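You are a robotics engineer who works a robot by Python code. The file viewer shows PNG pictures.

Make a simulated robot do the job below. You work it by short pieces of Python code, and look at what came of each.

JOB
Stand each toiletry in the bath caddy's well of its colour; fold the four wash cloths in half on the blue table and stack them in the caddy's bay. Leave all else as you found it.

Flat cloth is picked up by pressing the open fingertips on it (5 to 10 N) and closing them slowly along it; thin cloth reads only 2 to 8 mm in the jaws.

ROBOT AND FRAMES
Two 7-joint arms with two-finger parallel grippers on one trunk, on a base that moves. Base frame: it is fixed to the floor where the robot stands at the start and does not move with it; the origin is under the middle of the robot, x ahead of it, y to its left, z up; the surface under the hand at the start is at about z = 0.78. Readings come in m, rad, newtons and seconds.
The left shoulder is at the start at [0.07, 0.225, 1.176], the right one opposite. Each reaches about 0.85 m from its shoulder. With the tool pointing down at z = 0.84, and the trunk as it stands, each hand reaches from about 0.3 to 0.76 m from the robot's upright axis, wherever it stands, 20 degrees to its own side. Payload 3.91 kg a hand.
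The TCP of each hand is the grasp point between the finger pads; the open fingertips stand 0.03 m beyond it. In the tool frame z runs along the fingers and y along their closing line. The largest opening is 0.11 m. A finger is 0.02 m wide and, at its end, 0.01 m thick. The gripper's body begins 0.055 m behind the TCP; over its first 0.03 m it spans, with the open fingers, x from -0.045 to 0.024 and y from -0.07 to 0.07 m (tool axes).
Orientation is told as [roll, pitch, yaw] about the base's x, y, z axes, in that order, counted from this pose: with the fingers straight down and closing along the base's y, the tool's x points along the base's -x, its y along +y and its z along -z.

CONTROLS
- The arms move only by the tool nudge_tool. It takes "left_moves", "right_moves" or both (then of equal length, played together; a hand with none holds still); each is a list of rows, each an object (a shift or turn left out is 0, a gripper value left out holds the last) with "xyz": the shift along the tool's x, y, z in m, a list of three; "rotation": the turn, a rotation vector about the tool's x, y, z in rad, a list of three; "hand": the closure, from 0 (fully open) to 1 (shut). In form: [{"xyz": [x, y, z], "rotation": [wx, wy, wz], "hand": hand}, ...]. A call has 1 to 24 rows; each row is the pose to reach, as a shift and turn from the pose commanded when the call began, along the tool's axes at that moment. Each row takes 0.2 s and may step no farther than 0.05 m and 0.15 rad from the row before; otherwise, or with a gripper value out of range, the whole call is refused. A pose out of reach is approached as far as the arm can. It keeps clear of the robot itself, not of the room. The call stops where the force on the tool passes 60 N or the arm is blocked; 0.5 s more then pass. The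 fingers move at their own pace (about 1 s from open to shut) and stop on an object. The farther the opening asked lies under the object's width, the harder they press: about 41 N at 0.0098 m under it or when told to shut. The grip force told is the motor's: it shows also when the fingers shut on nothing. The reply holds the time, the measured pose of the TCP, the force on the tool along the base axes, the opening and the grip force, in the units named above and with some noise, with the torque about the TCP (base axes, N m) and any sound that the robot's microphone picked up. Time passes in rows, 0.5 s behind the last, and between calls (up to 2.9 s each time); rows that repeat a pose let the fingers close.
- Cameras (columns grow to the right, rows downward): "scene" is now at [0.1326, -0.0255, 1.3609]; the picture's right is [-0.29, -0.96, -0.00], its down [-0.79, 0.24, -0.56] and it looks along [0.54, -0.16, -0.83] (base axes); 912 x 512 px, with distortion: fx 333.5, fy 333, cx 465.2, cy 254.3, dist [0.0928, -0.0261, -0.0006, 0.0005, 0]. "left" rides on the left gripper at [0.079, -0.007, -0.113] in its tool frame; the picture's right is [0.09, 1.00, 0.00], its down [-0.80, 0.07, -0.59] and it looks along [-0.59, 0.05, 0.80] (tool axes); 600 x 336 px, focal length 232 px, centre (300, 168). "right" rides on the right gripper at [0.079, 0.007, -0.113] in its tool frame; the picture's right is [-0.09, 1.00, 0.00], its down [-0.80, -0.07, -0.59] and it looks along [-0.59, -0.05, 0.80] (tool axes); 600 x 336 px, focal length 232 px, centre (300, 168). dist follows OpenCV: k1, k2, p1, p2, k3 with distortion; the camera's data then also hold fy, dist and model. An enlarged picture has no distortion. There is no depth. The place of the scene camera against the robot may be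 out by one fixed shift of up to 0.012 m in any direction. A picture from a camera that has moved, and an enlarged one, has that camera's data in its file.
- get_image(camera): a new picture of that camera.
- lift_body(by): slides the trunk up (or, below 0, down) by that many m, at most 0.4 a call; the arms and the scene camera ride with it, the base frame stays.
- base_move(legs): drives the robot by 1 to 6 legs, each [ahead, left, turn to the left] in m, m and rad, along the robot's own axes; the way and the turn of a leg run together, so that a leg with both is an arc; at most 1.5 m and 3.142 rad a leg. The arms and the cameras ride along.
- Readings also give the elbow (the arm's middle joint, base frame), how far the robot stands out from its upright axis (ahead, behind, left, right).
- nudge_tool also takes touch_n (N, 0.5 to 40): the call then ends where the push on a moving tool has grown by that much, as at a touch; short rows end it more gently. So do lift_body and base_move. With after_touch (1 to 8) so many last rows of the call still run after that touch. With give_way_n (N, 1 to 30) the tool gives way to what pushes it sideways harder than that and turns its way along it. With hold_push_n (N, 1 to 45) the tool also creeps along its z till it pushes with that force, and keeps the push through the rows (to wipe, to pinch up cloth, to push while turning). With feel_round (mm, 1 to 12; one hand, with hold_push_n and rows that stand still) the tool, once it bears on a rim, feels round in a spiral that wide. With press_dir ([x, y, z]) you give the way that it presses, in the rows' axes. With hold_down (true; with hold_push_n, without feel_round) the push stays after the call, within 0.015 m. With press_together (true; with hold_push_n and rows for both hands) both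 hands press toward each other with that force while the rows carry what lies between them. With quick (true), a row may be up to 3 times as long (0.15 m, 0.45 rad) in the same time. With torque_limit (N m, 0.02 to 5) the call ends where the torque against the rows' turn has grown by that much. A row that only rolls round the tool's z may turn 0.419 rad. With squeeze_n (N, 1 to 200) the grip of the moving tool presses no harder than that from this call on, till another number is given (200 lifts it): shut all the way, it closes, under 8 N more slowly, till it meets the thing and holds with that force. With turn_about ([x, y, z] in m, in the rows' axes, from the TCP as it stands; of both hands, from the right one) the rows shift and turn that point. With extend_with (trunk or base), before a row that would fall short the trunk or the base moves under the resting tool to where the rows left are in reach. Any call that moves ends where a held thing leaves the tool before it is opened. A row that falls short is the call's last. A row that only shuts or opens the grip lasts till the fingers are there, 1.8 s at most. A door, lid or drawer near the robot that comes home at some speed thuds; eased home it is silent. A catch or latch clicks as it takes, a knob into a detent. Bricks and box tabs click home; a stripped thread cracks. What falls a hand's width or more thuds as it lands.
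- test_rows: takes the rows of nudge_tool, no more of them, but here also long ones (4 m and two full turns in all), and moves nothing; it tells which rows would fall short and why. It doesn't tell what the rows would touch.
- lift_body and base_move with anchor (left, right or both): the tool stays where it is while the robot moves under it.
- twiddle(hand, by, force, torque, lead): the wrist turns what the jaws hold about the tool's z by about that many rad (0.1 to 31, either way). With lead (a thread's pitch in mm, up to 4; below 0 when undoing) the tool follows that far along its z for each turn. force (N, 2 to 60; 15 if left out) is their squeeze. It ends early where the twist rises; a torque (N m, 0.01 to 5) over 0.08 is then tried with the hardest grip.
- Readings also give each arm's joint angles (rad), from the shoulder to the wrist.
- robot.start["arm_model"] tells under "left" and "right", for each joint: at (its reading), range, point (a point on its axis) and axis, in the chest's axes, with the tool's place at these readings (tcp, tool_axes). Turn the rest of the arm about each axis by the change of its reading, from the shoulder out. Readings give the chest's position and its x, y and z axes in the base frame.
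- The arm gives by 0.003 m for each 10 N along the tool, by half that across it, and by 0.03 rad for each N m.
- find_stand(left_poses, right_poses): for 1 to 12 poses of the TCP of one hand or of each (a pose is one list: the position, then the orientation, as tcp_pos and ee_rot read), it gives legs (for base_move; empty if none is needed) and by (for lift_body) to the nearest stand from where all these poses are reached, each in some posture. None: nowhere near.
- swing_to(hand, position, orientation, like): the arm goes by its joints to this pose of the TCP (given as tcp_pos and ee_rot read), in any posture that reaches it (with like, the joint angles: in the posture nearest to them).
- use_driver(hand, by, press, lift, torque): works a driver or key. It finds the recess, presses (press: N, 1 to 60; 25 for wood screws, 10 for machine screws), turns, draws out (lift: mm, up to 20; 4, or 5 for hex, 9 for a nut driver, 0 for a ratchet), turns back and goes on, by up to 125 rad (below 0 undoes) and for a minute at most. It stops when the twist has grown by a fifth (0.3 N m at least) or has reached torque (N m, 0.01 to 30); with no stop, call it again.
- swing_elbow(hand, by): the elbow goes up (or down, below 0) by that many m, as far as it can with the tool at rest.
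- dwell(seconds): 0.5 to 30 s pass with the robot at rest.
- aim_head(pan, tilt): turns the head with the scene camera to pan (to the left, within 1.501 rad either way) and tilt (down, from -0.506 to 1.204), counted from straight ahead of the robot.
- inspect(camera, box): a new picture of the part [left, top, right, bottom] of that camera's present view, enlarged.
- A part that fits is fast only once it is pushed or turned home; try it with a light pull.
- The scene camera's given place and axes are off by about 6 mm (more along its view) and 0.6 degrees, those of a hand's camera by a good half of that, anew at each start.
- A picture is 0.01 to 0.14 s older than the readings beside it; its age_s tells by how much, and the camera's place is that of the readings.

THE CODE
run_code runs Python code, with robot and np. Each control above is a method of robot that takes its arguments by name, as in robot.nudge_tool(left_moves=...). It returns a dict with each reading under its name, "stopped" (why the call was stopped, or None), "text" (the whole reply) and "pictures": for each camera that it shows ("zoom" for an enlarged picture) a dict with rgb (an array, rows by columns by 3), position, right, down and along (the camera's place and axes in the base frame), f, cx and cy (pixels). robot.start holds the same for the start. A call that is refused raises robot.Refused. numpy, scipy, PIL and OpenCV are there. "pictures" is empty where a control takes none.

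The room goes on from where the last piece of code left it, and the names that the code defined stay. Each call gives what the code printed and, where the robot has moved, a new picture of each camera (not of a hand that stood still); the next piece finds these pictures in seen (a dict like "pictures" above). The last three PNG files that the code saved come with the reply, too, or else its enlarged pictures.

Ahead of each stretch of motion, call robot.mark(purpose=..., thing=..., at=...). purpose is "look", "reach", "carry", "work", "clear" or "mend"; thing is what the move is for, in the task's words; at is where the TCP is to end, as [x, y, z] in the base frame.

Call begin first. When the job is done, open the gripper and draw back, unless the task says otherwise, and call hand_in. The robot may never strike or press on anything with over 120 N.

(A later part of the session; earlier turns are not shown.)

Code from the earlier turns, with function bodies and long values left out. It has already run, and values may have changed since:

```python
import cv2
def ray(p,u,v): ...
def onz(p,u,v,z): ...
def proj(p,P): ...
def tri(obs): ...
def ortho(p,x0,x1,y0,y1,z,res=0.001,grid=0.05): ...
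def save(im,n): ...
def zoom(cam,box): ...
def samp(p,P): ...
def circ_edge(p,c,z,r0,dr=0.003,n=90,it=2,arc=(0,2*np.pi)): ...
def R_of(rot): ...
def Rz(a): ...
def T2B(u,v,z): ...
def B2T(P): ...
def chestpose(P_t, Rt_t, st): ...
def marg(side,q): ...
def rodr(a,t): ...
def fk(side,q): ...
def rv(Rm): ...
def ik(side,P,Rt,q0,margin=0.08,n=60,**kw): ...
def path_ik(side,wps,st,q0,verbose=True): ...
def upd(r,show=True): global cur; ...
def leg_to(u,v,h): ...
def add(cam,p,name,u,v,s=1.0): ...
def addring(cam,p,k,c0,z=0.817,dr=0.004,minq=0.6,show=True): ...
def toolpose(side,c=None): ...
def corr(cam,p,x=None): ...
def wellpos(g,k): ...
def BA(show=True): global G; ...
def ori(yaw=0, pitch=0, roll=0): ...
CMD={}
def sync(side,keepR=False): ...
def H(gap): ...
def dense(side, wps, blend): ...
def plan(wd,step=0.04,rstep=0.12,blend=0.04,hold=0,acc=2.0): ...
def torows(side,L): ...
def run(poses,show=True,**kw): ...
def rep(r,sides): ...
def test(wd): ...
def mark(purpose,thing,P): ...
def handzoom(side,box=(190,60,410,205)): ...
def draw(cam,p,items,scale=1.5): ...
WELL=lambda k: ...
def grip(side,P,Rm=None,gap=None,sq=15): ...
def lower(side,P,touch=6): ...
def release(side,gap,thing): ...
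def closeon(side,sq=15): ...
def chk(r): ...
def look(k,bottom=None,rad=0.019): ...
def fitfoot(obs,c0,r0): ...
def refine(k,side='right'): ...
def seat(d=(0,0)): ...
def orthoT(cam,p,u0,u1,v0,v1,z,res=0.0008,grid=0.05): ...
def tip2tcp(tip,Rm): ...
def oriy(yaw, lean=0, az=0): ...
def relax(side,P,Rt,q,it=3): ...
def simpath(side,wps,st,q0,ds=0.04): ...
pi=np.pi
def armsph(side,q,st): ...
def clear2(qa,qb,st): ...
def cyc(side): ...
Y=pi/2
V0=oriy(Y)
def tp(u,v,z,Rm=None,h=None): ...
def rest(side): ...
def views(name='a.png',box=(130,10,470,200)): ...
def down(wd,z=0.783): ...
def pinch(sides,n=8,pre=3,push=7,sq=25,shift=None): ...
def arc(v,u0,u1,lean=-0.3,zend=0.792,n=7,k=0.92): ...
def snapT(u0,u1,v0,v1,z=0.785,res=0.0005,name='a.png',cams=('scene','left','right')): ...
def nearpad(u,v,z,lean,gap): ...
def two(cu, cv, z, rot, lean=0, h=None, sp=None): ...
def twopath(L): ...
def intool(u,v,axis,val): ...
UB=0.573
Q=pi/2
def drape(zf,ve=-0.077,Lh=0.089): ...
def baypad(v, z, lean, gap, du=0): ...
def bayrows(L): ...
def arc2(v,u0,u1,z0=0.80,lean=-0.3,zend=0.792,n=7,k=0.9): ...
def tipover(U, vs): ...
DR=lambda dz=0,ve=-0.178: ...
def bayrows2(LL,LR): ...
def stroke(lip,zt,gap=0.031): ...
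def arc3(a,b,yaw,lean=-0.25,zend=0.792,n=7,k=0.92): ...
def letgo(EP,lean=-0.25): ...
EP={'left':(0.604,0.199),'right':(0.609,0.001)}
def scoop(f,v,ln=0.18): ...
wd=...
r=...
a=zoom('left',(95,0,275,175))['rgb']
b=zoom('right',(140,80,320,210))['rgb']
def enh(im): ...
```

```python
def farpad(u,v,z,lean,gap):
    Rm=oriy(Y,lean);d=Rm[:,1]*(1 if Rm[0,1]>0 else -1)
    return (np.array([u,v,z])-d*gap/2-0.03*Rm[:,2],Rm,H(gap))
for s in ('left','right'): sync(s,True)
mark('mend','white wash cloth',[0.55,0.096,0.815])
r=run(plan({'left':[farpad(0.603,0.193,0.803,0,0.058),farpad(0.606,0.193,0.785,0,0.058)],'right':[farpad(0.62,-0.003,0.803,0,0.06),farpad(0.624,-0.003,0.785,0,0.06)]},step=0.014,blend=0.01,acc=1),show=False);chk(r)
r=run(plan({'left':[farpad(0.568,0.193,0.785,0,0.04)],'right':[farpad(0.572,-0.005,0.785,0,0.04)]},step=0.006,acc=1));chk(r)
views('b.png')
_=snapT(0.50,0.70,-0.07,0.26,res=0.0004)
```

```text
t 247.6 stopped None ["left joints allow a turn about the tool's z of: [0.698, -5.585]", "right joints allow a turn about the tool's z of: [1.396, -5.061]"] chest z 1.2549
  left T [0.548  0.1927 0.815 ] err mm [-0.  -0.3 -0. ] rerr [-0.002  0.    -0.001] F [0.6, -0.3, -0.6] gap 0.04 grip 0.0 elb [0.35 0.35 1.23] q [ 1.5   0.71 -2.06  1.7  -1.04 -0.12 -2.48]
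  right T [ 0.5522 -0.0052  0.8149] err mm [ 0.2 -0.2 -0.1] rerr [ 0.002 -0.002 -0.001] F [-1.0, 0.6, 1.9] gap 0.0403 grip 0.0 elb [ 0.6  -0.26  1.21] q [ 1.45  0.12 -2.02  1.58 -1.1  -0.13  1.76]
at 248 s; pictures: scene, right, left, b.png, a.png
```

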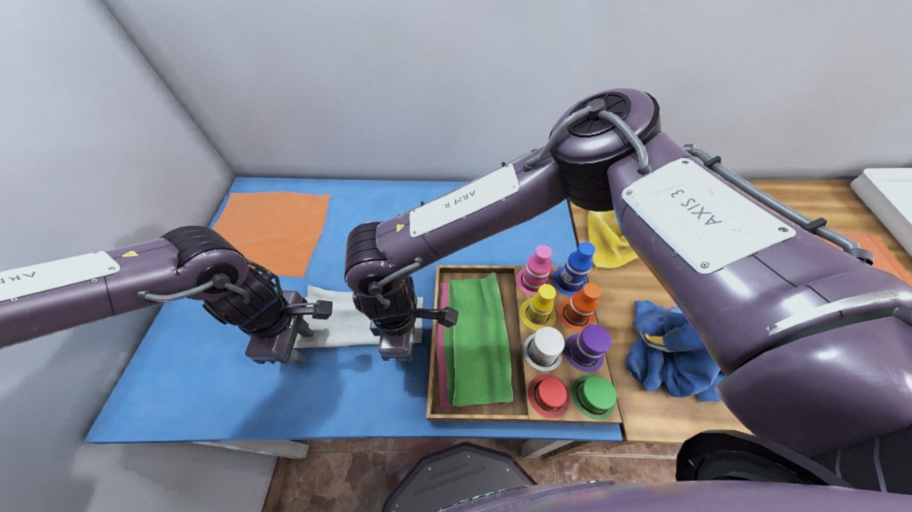

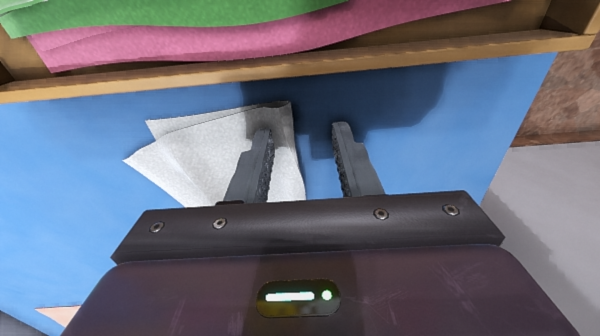

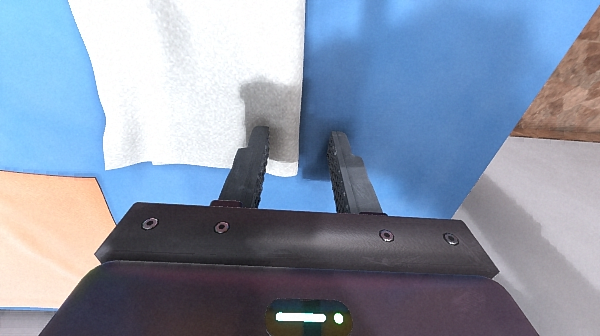

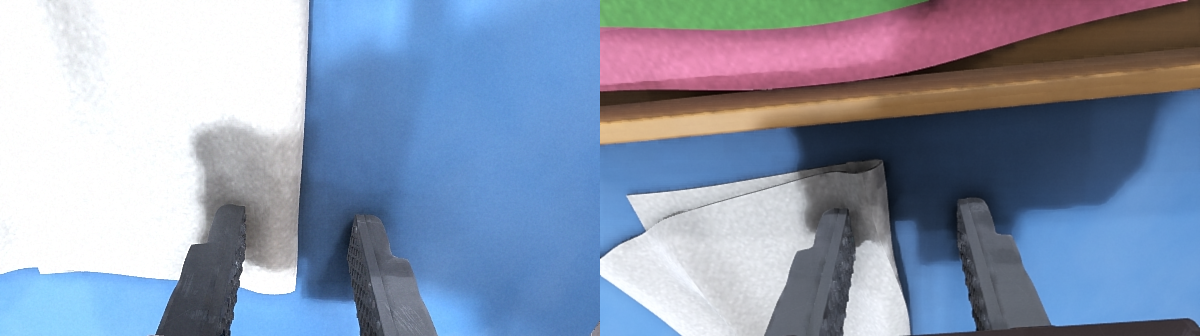

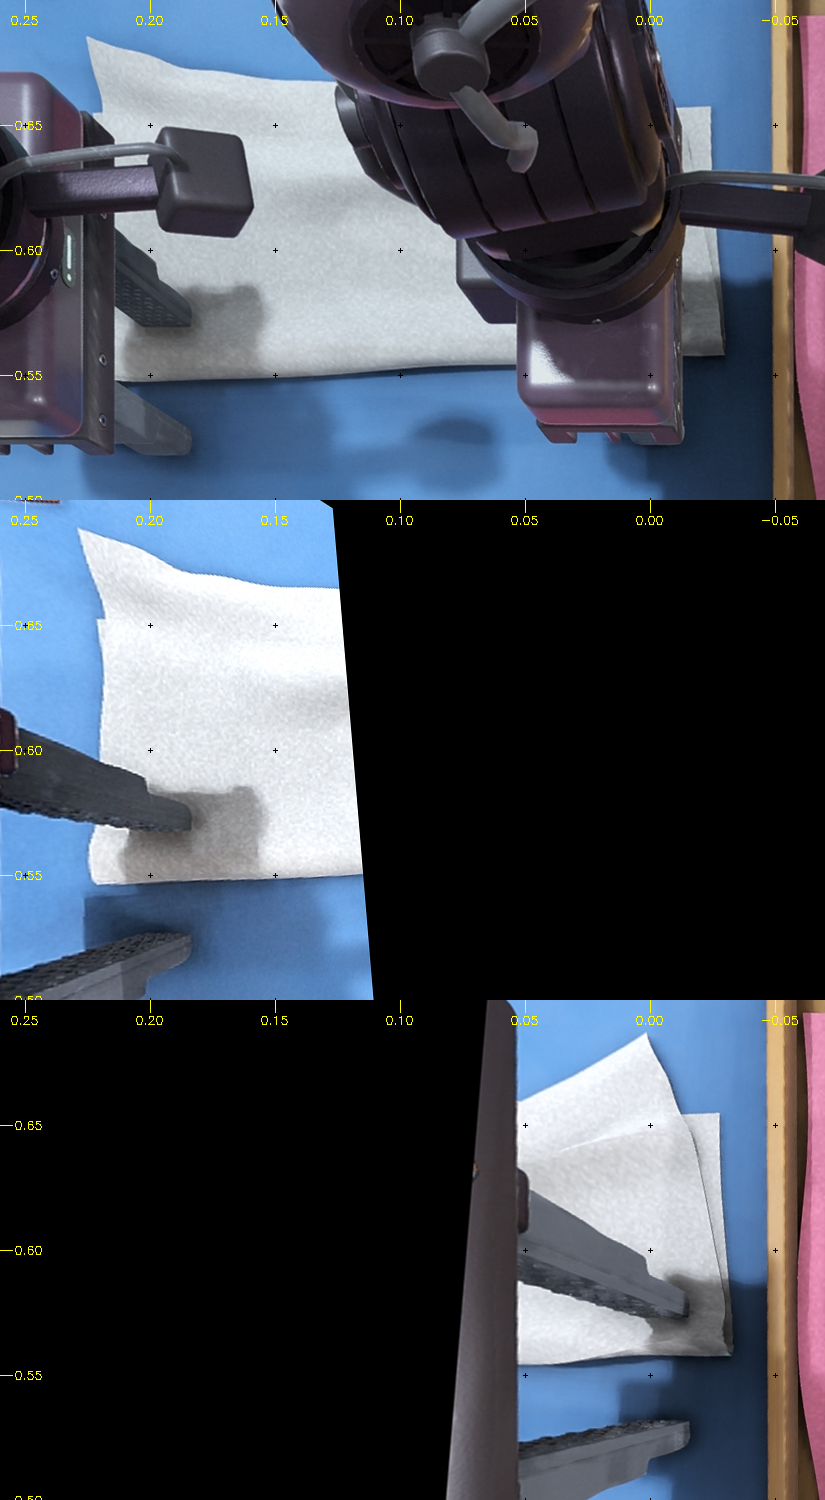

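```python
wd={'left':[farpad(0.57,0.193,0.797,0,0.04),farpad(0.588,0.193,0.797,0,0.046),farpad(0.590,0.193,0.7838,0,0.046)],'right':[farpad(0.574,-0.005,0.797,0,0.04),farpad(0.606,-0.005,0.797,0,0.055),farpad(0.608,-0.005,0.7838,0,0.055)]}
r=run(plan(wd,step=0.012,blend=0.006,acc=1),show=False);chk(r)
r=run(plan({'left':[farpad(0.569,0.193,0.7838,0,0.038)],'right':[farpad(0.573,-0.005,0.7838,0,0.038)]},step=0.006,acc=1));chk(r)
views('b.png')
_=snapT(0.50,0.70,-0.07,0.26,res=0.0004)
```

```text
t 250.8 stopped None ["left joints allow a turn about the tool's z of: [0.698, -5.585]", "right joints allow a turn about the tool's z of: [1.396, -5.061]"] chest z 1.255
  left T [0.5503 0.1926 0.814 ] err mm [ 0.3 -0.4  0.2] rerr [-0.002  0.002 -0.   ] F [0.4, -0.6, -0.3] gap 0.0389 grip 0.0 elb [0.36 0.35 1.23] q [ 1.49  0.71 -2.06  1.68 -1.04 -0.12 -2.48]
  right T [ 0.5542 -0.0052  0.8142] err mm [ 0.2 -0.2  0.4] rerr [-0.002  0.002 -0.   ] F [1.2, -1.5, 1.3] gap 0.037 grip 0.0 elb [ 0.6  -0.26  1.21] q [ 1.45  0.12 -2.03  1.57 -1.1  -0.12  1.75]
at 251 s; pictures: scene, right, b.png, a.png
```

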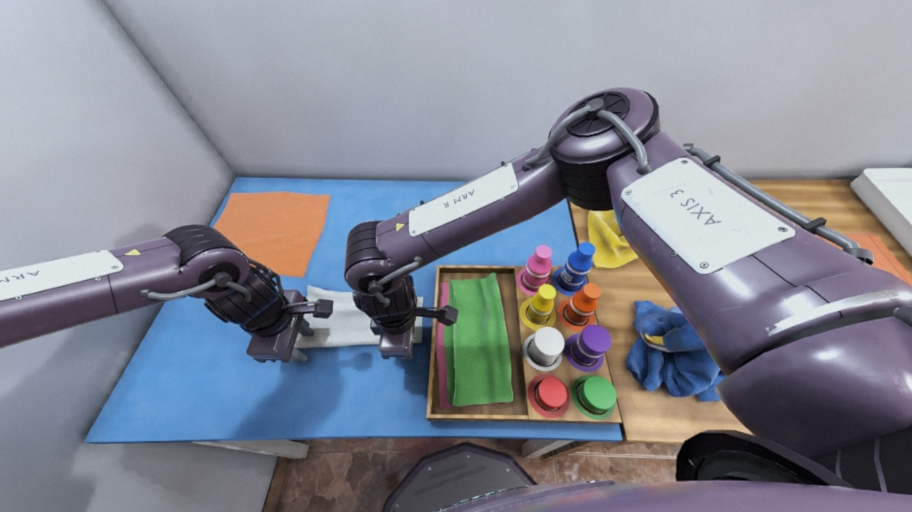

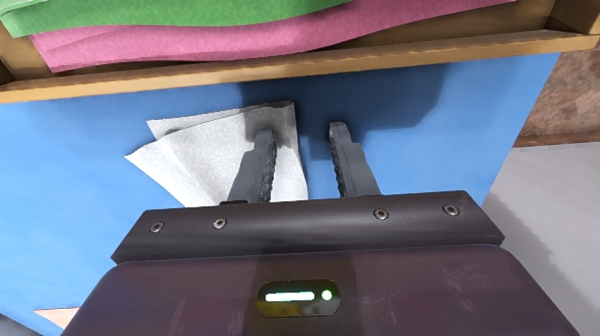

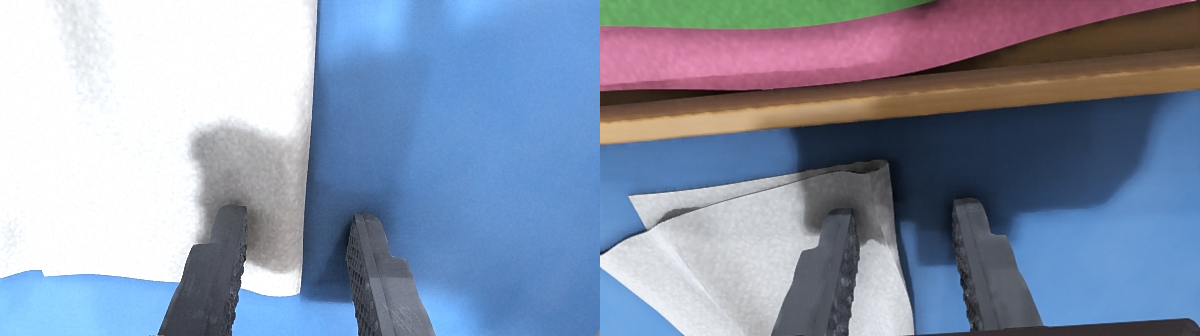

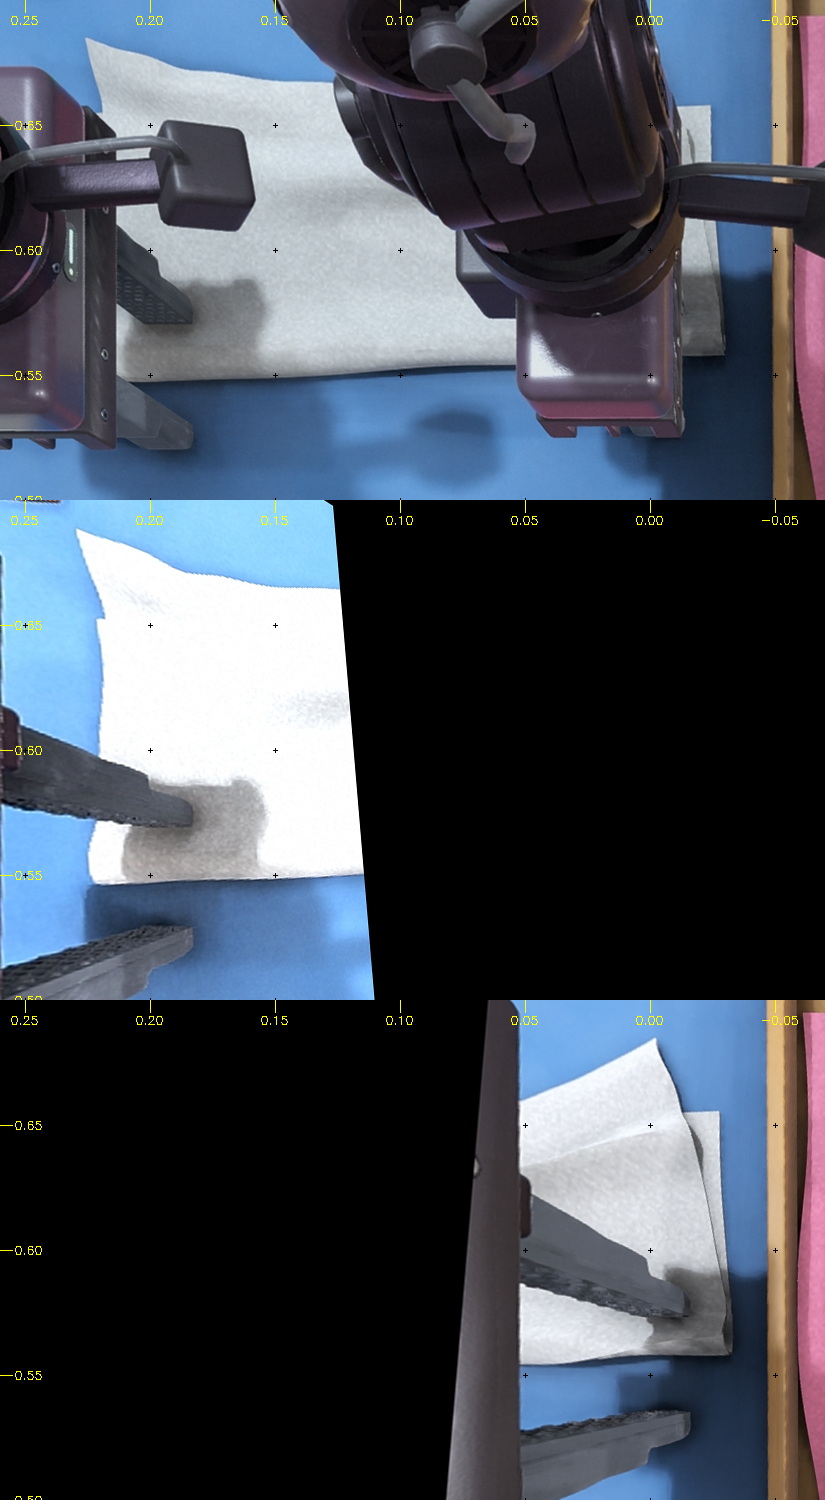

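```python
mark('reach','folded white wash cloth',[0.575,0.094,0.812])
r=run(plan({'left':[tp(0.556,0.192,0.79),tp(0.562,0.192,0.786)],'right':[tp(0.563,-0.005,0.79),tp(0.572,-0.005,0.786)]},step=0.008,blend=0.004,acc=1),show=False);chk(r)
r=pinch(('left','right'),shift=(0.008,0,0))
views('b.png')
_=snapT(0.50,0.70,-0.07,0.26,res=0.0004)
```

```text
t 254.6 stopped None ["left joints allow a turn about the tool's z of: [0.698, -5.76]", "right joints allow a turn about the tool's z of: [1.571, -5.061]"] chest z 1.2551
  left T [0.5704 0.1909 0.812 ] err mm [ 0.4 -1.1 -4. ] rerr [-0.002 -0.004  0.001] F [0.1, -0.6, 7.1] gap 0.003 grip 41.5 elb [0.37 0.34 1.22] q [ 1.48  0.65 -2.05  1.6  -1.04 -0.09 -2.5 ]
  right T [ 0.5778 -0.0046  0.8121] err mm [-2.2  0.4 -3.9] rerr [-0.     0.002  0.006] F [-2.6, -0.3, 7.7] gap 0.0092 grip 22.8 elb [ 0.6  -0.26  1.21] q [ 1.45  0.12 -2.03  1.5  -1.09 -0.09  1.68]
at 255 s; pictures: scene, right, left, b.png, a.png
```

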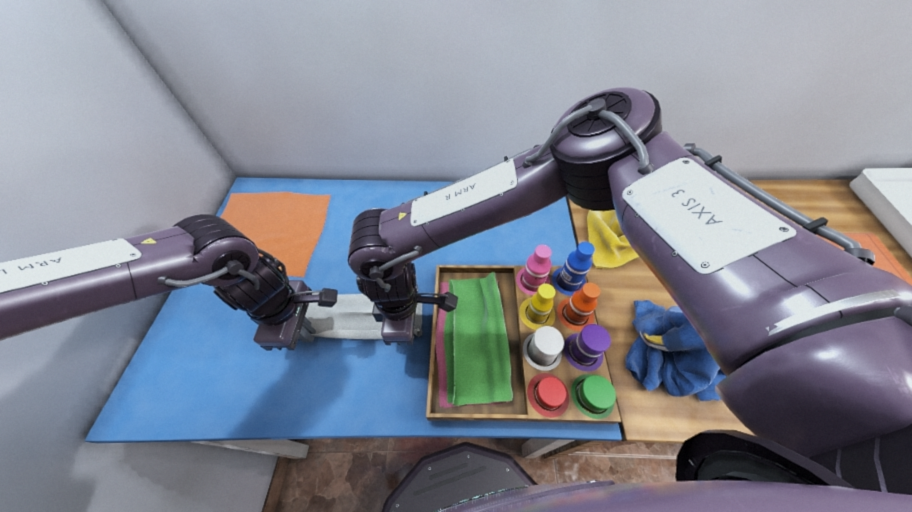

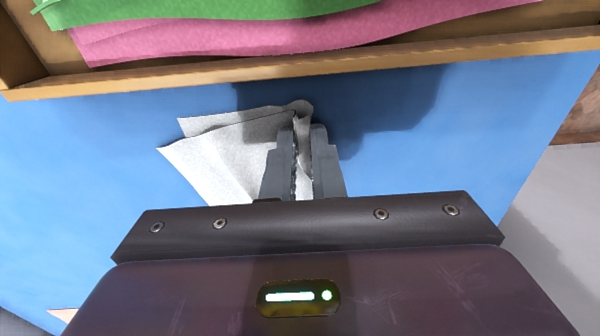

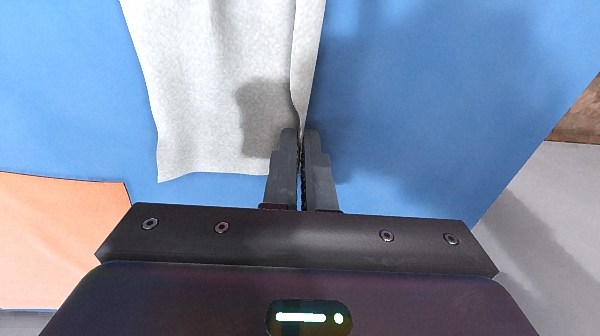

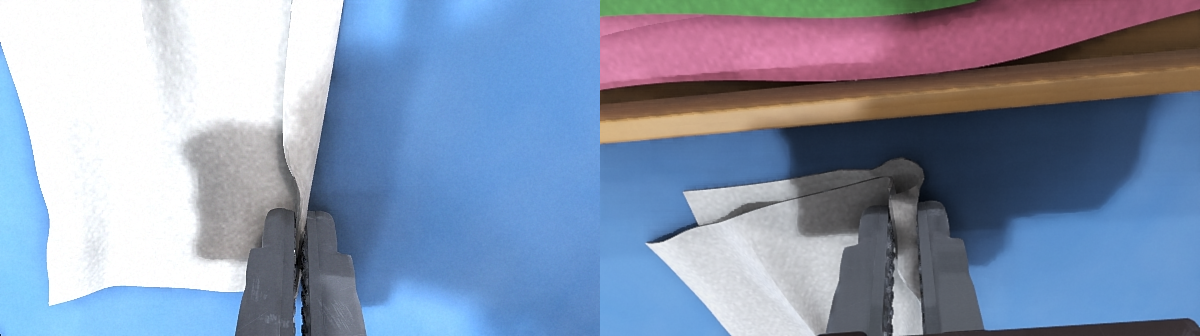

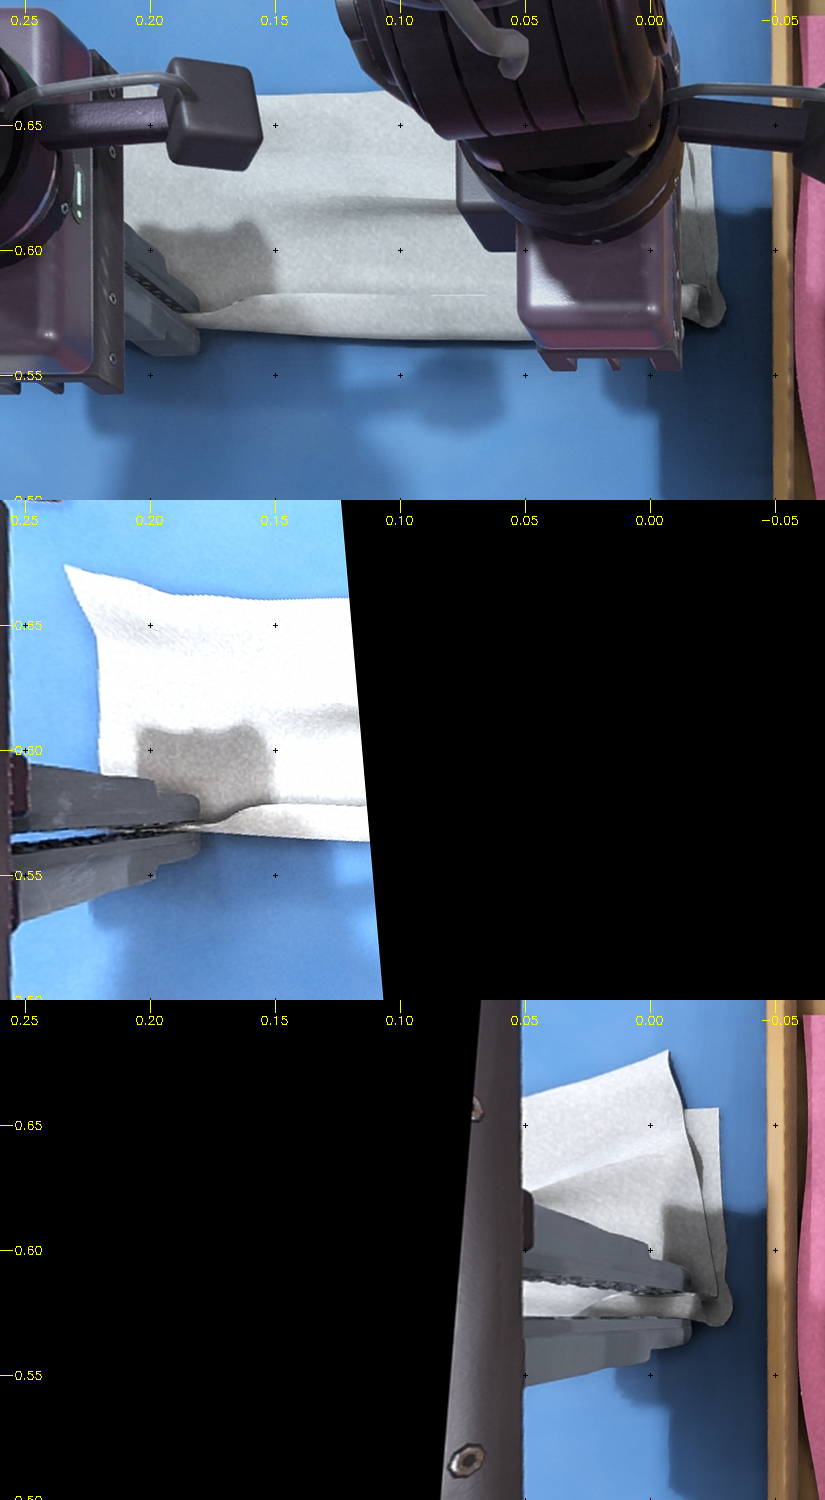

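```python
mark('carry','folded white wash cloth',[0.573,-0.176,0.84])
r=run(plan(twopath([(0.585,0.093,0.83,0.035),(0.598,0.09,0.885,0.07),(0.595,0.07,0.925,0.35),(0.585,0.04,0.93,0.75),(0.578,0.0,0.932,1.2),(UB,-0.06,0.932,Q),(UB,-0.082,0.928,Q),(UB,-0.080,0.915,Q)]),step=0.028,rstep=0.12,blend=0.03));chk(r)
views()
```

```text
t 259.1 stopped None ["left joints allow a turn about the tool's z of: [3.316, -2.967]", "right joints allow a turn about the tool's z of: [3.142, -3.142]"] chest z 1.2537
  left T [ 0.4744 -0.0801  0.9416] err mm [-0.1 -0.1 -3.4] rerr [ 0.003  0.002 -0.003] F [2.4, 1.6, 0.5] gap 0.003 grip 25.1 elb [0.47 0.18 1.31] q [ 1.79  0.04 -1.9   2.03 -1.19  0.06  0.1 ]
  right T [ 0.6735 -0.0813  0.9423] err mm [ 2.  -1.3 -2.7] rerr [-0.002  0.005 -0.002] F [-1.3, -2.1, 1.2] gap 0.003 grip 24.6 elb [ 0.6  -0.33  1.34] q [ 1.91  0.35 -2.18  1.68 -1.05  0.26  0.02]
at 261 s; pictures: scene, right, left, a.png
```

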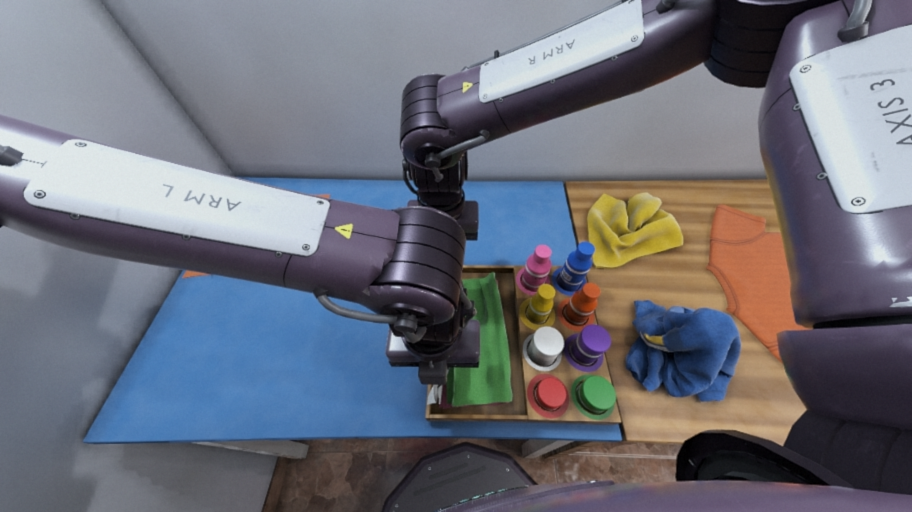

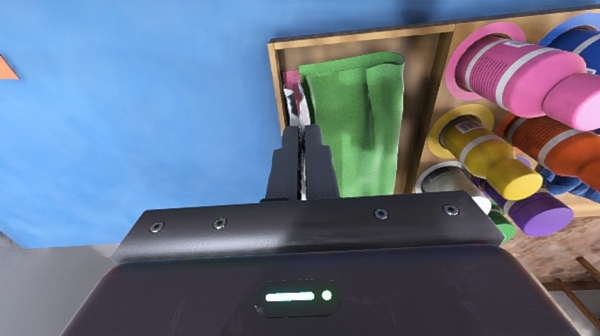

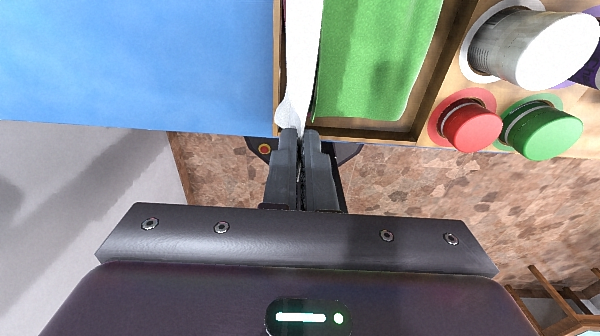

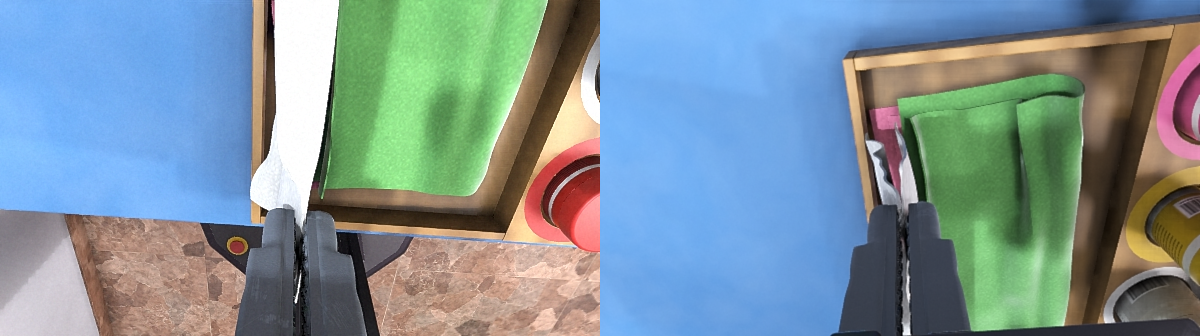

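```python
for s in ('left','right'): sync(s,True)
U2=UB+0.003
r=run(plan(twopath([(U2,-0.082,0.897,Q,0.0),(U2,-0.102,0.881,Q,0.04),(U2,-0.140,0.851,Q,0.1),(U2,-0.166,0.824,Q,0.15),(U2,-0.174,0.811,Q,0.18)]),step=0.016,blend=0.012));chk(r)
views()
_=snapT(0.40,0.75,-0.26,-0.03,z=0.805,res=0.0005,cams=('left','right'),name='b.png')
```

```text
t 263.9 stopped None ["left joints allow a turn about the tool's z of: [1.745, -3.316]", "right joints allow a turn about the tool's z of: [3.316, -2.967]"] chest z 1.2581
  left T [ 0.4763 -0.1677  0.8402] err mm [-1.2  0.9 -0.3] rerr [ 0.004 -0.002 -0.005] F [1.7, -0.7, 1.2] gap 0.003 grip 24.8 elb [0.48 0.13 1.23] q [ 1.51 -0.14 -2.06  1.74 -0.93 -0.14 -0.03]
  right T [ 0.6741 -0.1681  0.8413] err mm [-0.4  0.5  0.8] rerr [ 0.004 -0.    -0.002] F [0.2, -0.8, 0.7] gap 0.003 grip 24.8 elb [ 0.61 -0.35  1.27] q [ 1.67  0.41 -2.25  1.6  -1.1   0.05 -0.1 ]
at 264 s; pictures: scene, right, left, a.png, b.png
```

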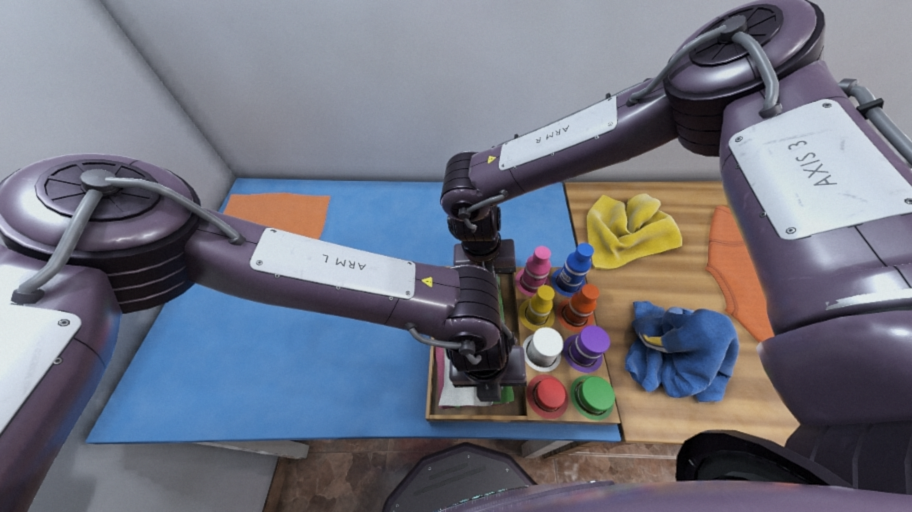

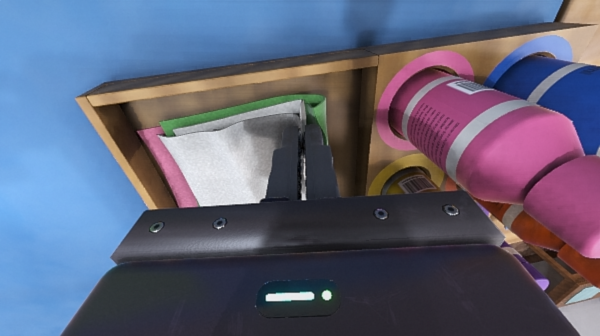

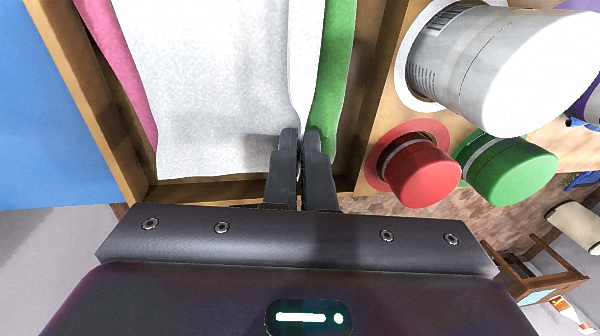

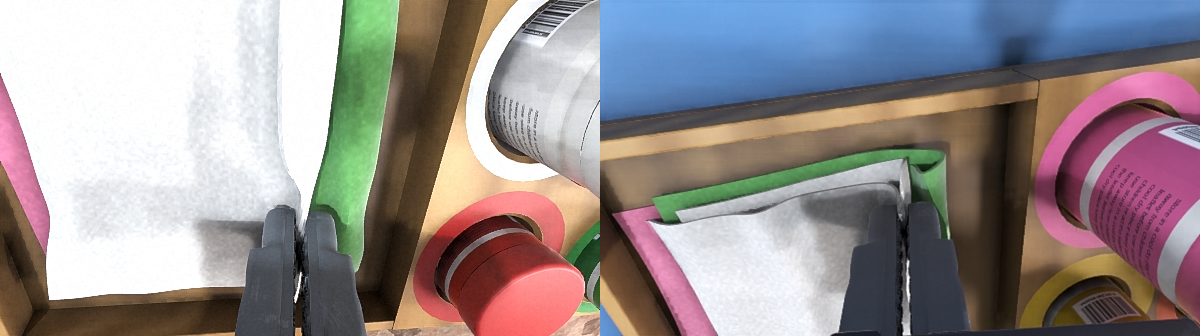

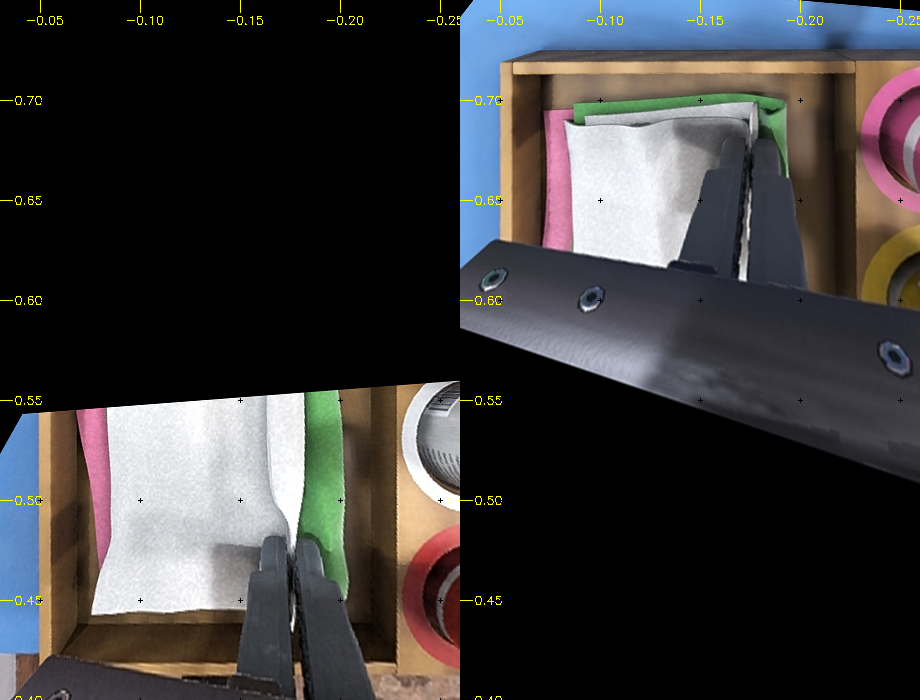

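```python
for s in ('left','right'): sync(s,True)
mark('clear','folded white wash cloth',[0.576,-0.185,0.845])
r=run(bayrows([(-0.172,0.811,0.19,0.016,0.003),(-0.173,0.811,0.20,0.024,0.003),(-0.174,0.811,0.21,0.031,0.003),(-0.177,0.813,0.23,0.031,0.003),(-0.179,0.815,0.24,0.031,0.003)]));chk(r)
views()
```

```text
t 265.3 stopped None ["left joints allow a turn about the tool's z of: [1.745, -3.316]", "right joints allow a turn about the tool's z of: [3.142, -2.967]"] chest z 1.2539
  left T [ 0.4775 -0.1873  0.8484] err mm [-0.  -0.4  0.6] rerr [ 0.003  0.004 -0.   ] F [-0.3, -0.2, 0.0] gap 0.0314 grip 0.0 elb [0.48 0.13 1.23] q [ 1.5  -0.13 -2.02  1.74 -0.91 -0.13 -0.04]
  right T [ 0.6754 -0.187   0.8469] err mm [ 0.9 -0.1 -0.9] rerr [0.008 0.004 0.002] F [-0.2, -0.1, -0.4] gap 0.0307 grip 0.0 elb [ 0.61 -0.35  1.27] q [ 1.68  0.43 -2.25  1.61 -1.17  0.05 -0.12]
at 265 s; pictures: scene, right, left, a.png
```

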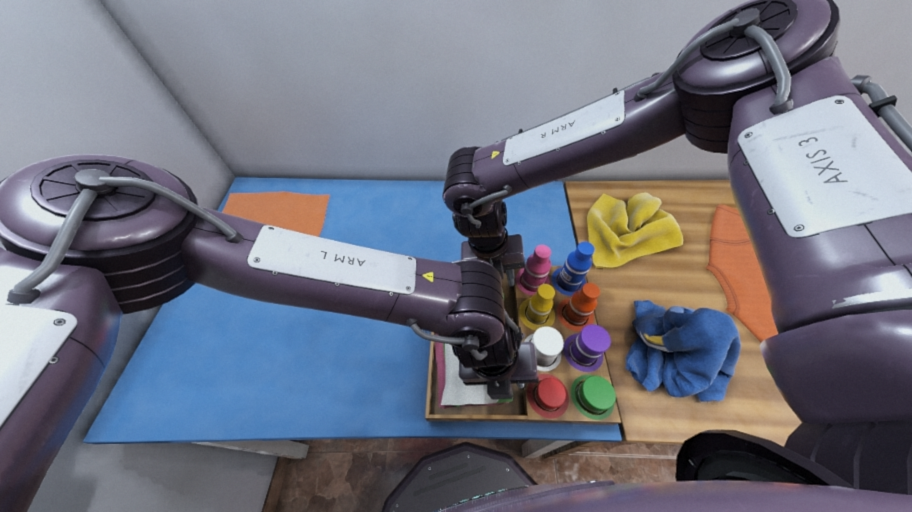

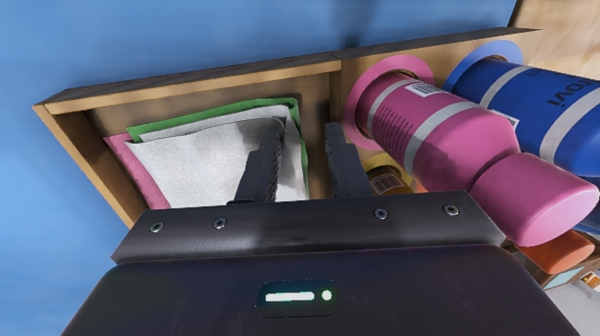

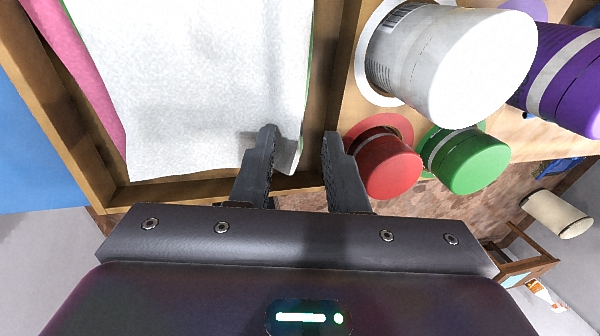

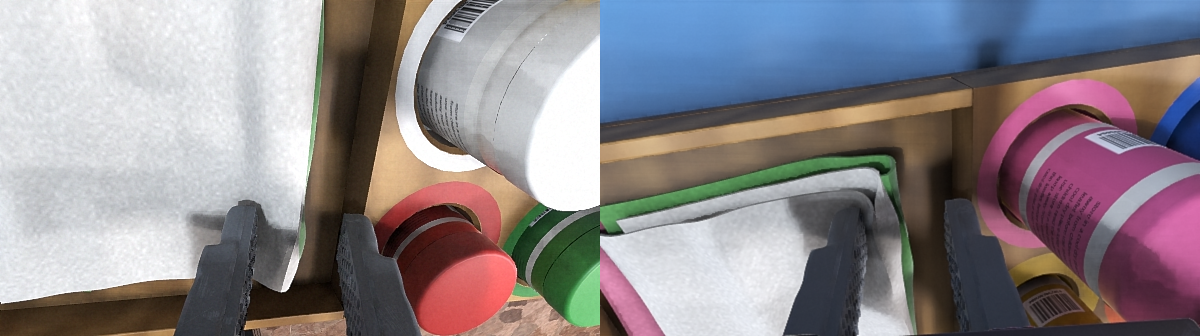

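```python
RO=oriy(pi,0.12,0)
wd={'left':[tp(0.478,-0.188,0.845,oriy(pi,0.22,-pi/2)),tp(0.49,-0.08,0.875,oriy(pi,0.05,-pi/2)),tp(0.60,0.17,0.87,oriy(pi),H(0.07)),tp(0.72,0.315,0.84,RO,0.0),tp(0.724,0.32,0.80,RO,0.0)],
    'right':[tp(0.675,-0.188,0.845,oriy(pi,0.22,-pi/2)),tp(0.69,-0.12,0.875,oriy(pi,0.05,-pi/2)),tp(0.71,-0.11,0.89,oriy(2.7)),tp(0.72,-0.11,0.89,oriy(2.3)),tp(0.72,-0.11,0.89,oriy(2.2))]}
test({'left':wd['left']+[tp(0.724,0.32,0.779,RO),tp(0.54,0.05,0.779,RO)],'right':wd['right']+[wd['right'][-1]]*2})
mark('reach','orange wash cloth',[0.72,0.32,0.811])
r=run(plan(wd,step=0.04,rstep=0.13,blend=0.03));chk(r)
_=snapT(0.40,0.75,-0.27,-0.02,z=0.805,res=0.0005,name='c.png',cams=('scene','right'))
_=snapT(0.66,1.0,0.2,0.52,z=0.781,res=0.0007,name='b.png',cams=('scene','left'))
```

```text
every row is in reach
t 270.0 stopped None ["left joints allow a turn about the tool's z of: [1.92, -6.283]", "right joints allow a turn about the tool's z of: [2.443, -4.014]"] chest z 1.2552
  left T [0.7213 0.3193 0.8311] err mm [ 0.9 -0.7  1.3] rerr [-0.002  0.    -0.002] F [0.6, 1.3, 0.9] gap 0.1099 grip 0.1 elb [0.42 0.28 1.22] q [ 1.49  0.39 -2.19  0.79 -0.9   0.35 -1.29]
  right T [ 0.7196 -0.1099  0.9198] err mm [-0.4  0.1 -0.2] rerr [-0.004 -0.     0.004] F [0.1, -0.4, 3.6] gap 0.0307 grip 0.0 elb [ 0.61 -0.36  1.28] q [ 1.68  0.48 -1.97  1.5  -1.23  0.12  0.69]
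at 270 s; pictures: scene, right, left, c.png, b.png
```

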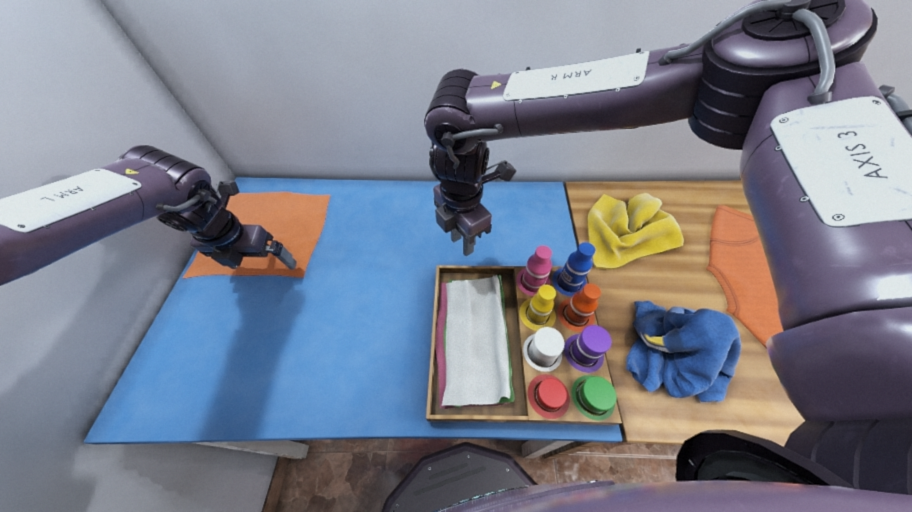

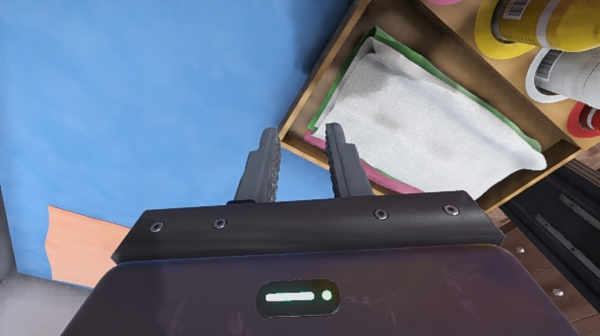

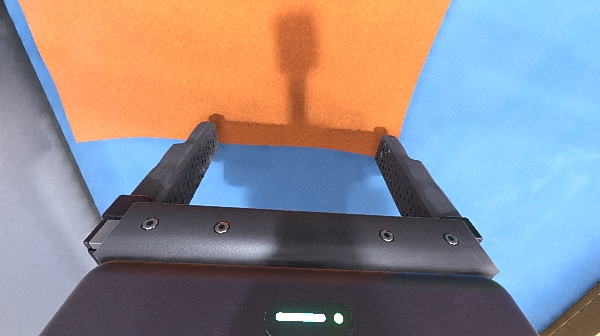

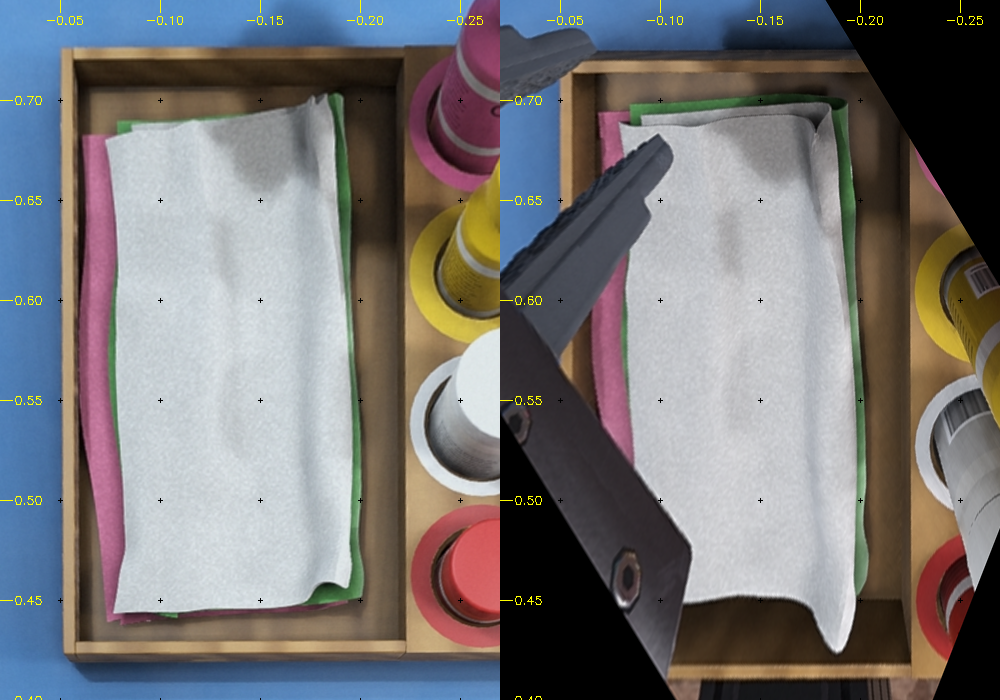

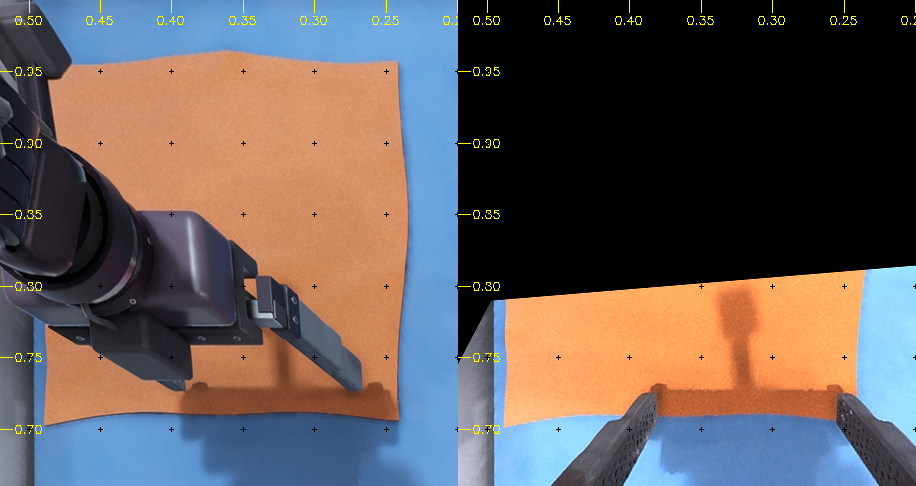

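```python
mark('carry','orange wash cloth',[0.445,0.052,0.811])
r=run(plan({'left':[tp(0.724,0.32,0.785,RO)]},step=0.012,acc=1),show=False);chk(r)
c=CMD['left']
P=plan({'left':[tp(0.724-0.276,0.32-0.266,0.785,RO)]},step=0.024,acc=2)
P['left']=[(c[0],c[1],0.0)]*3+P['left'];print(len(P['left']))
r=run(P,hold_push_n=6);sync('left',True)
_=snapT(0.39,0.75,-0.07,0.35,z=0.781,res=0.0006,cams=('scene','left'))
```

```text
21
t 275.7 stopped None ["left joints allow a turn about the tool's z of: [2.793, -3.665]"] chest z 1.2552
  left T [0.4489 0.0551 0.8122] err mm [ 4.5  1.1 -2.6] rerr [ 0.002 -0.013  0.002] F [5.4, 6.8, 12.4] gap 0.1099 grip 0.1 elb [0.38 0.32 1.19] q [ 1.36  0.57 -2.06  2.1  -1.05 -0.58 -0.43]
at 276 s; pictures: scene, left, a.png
```

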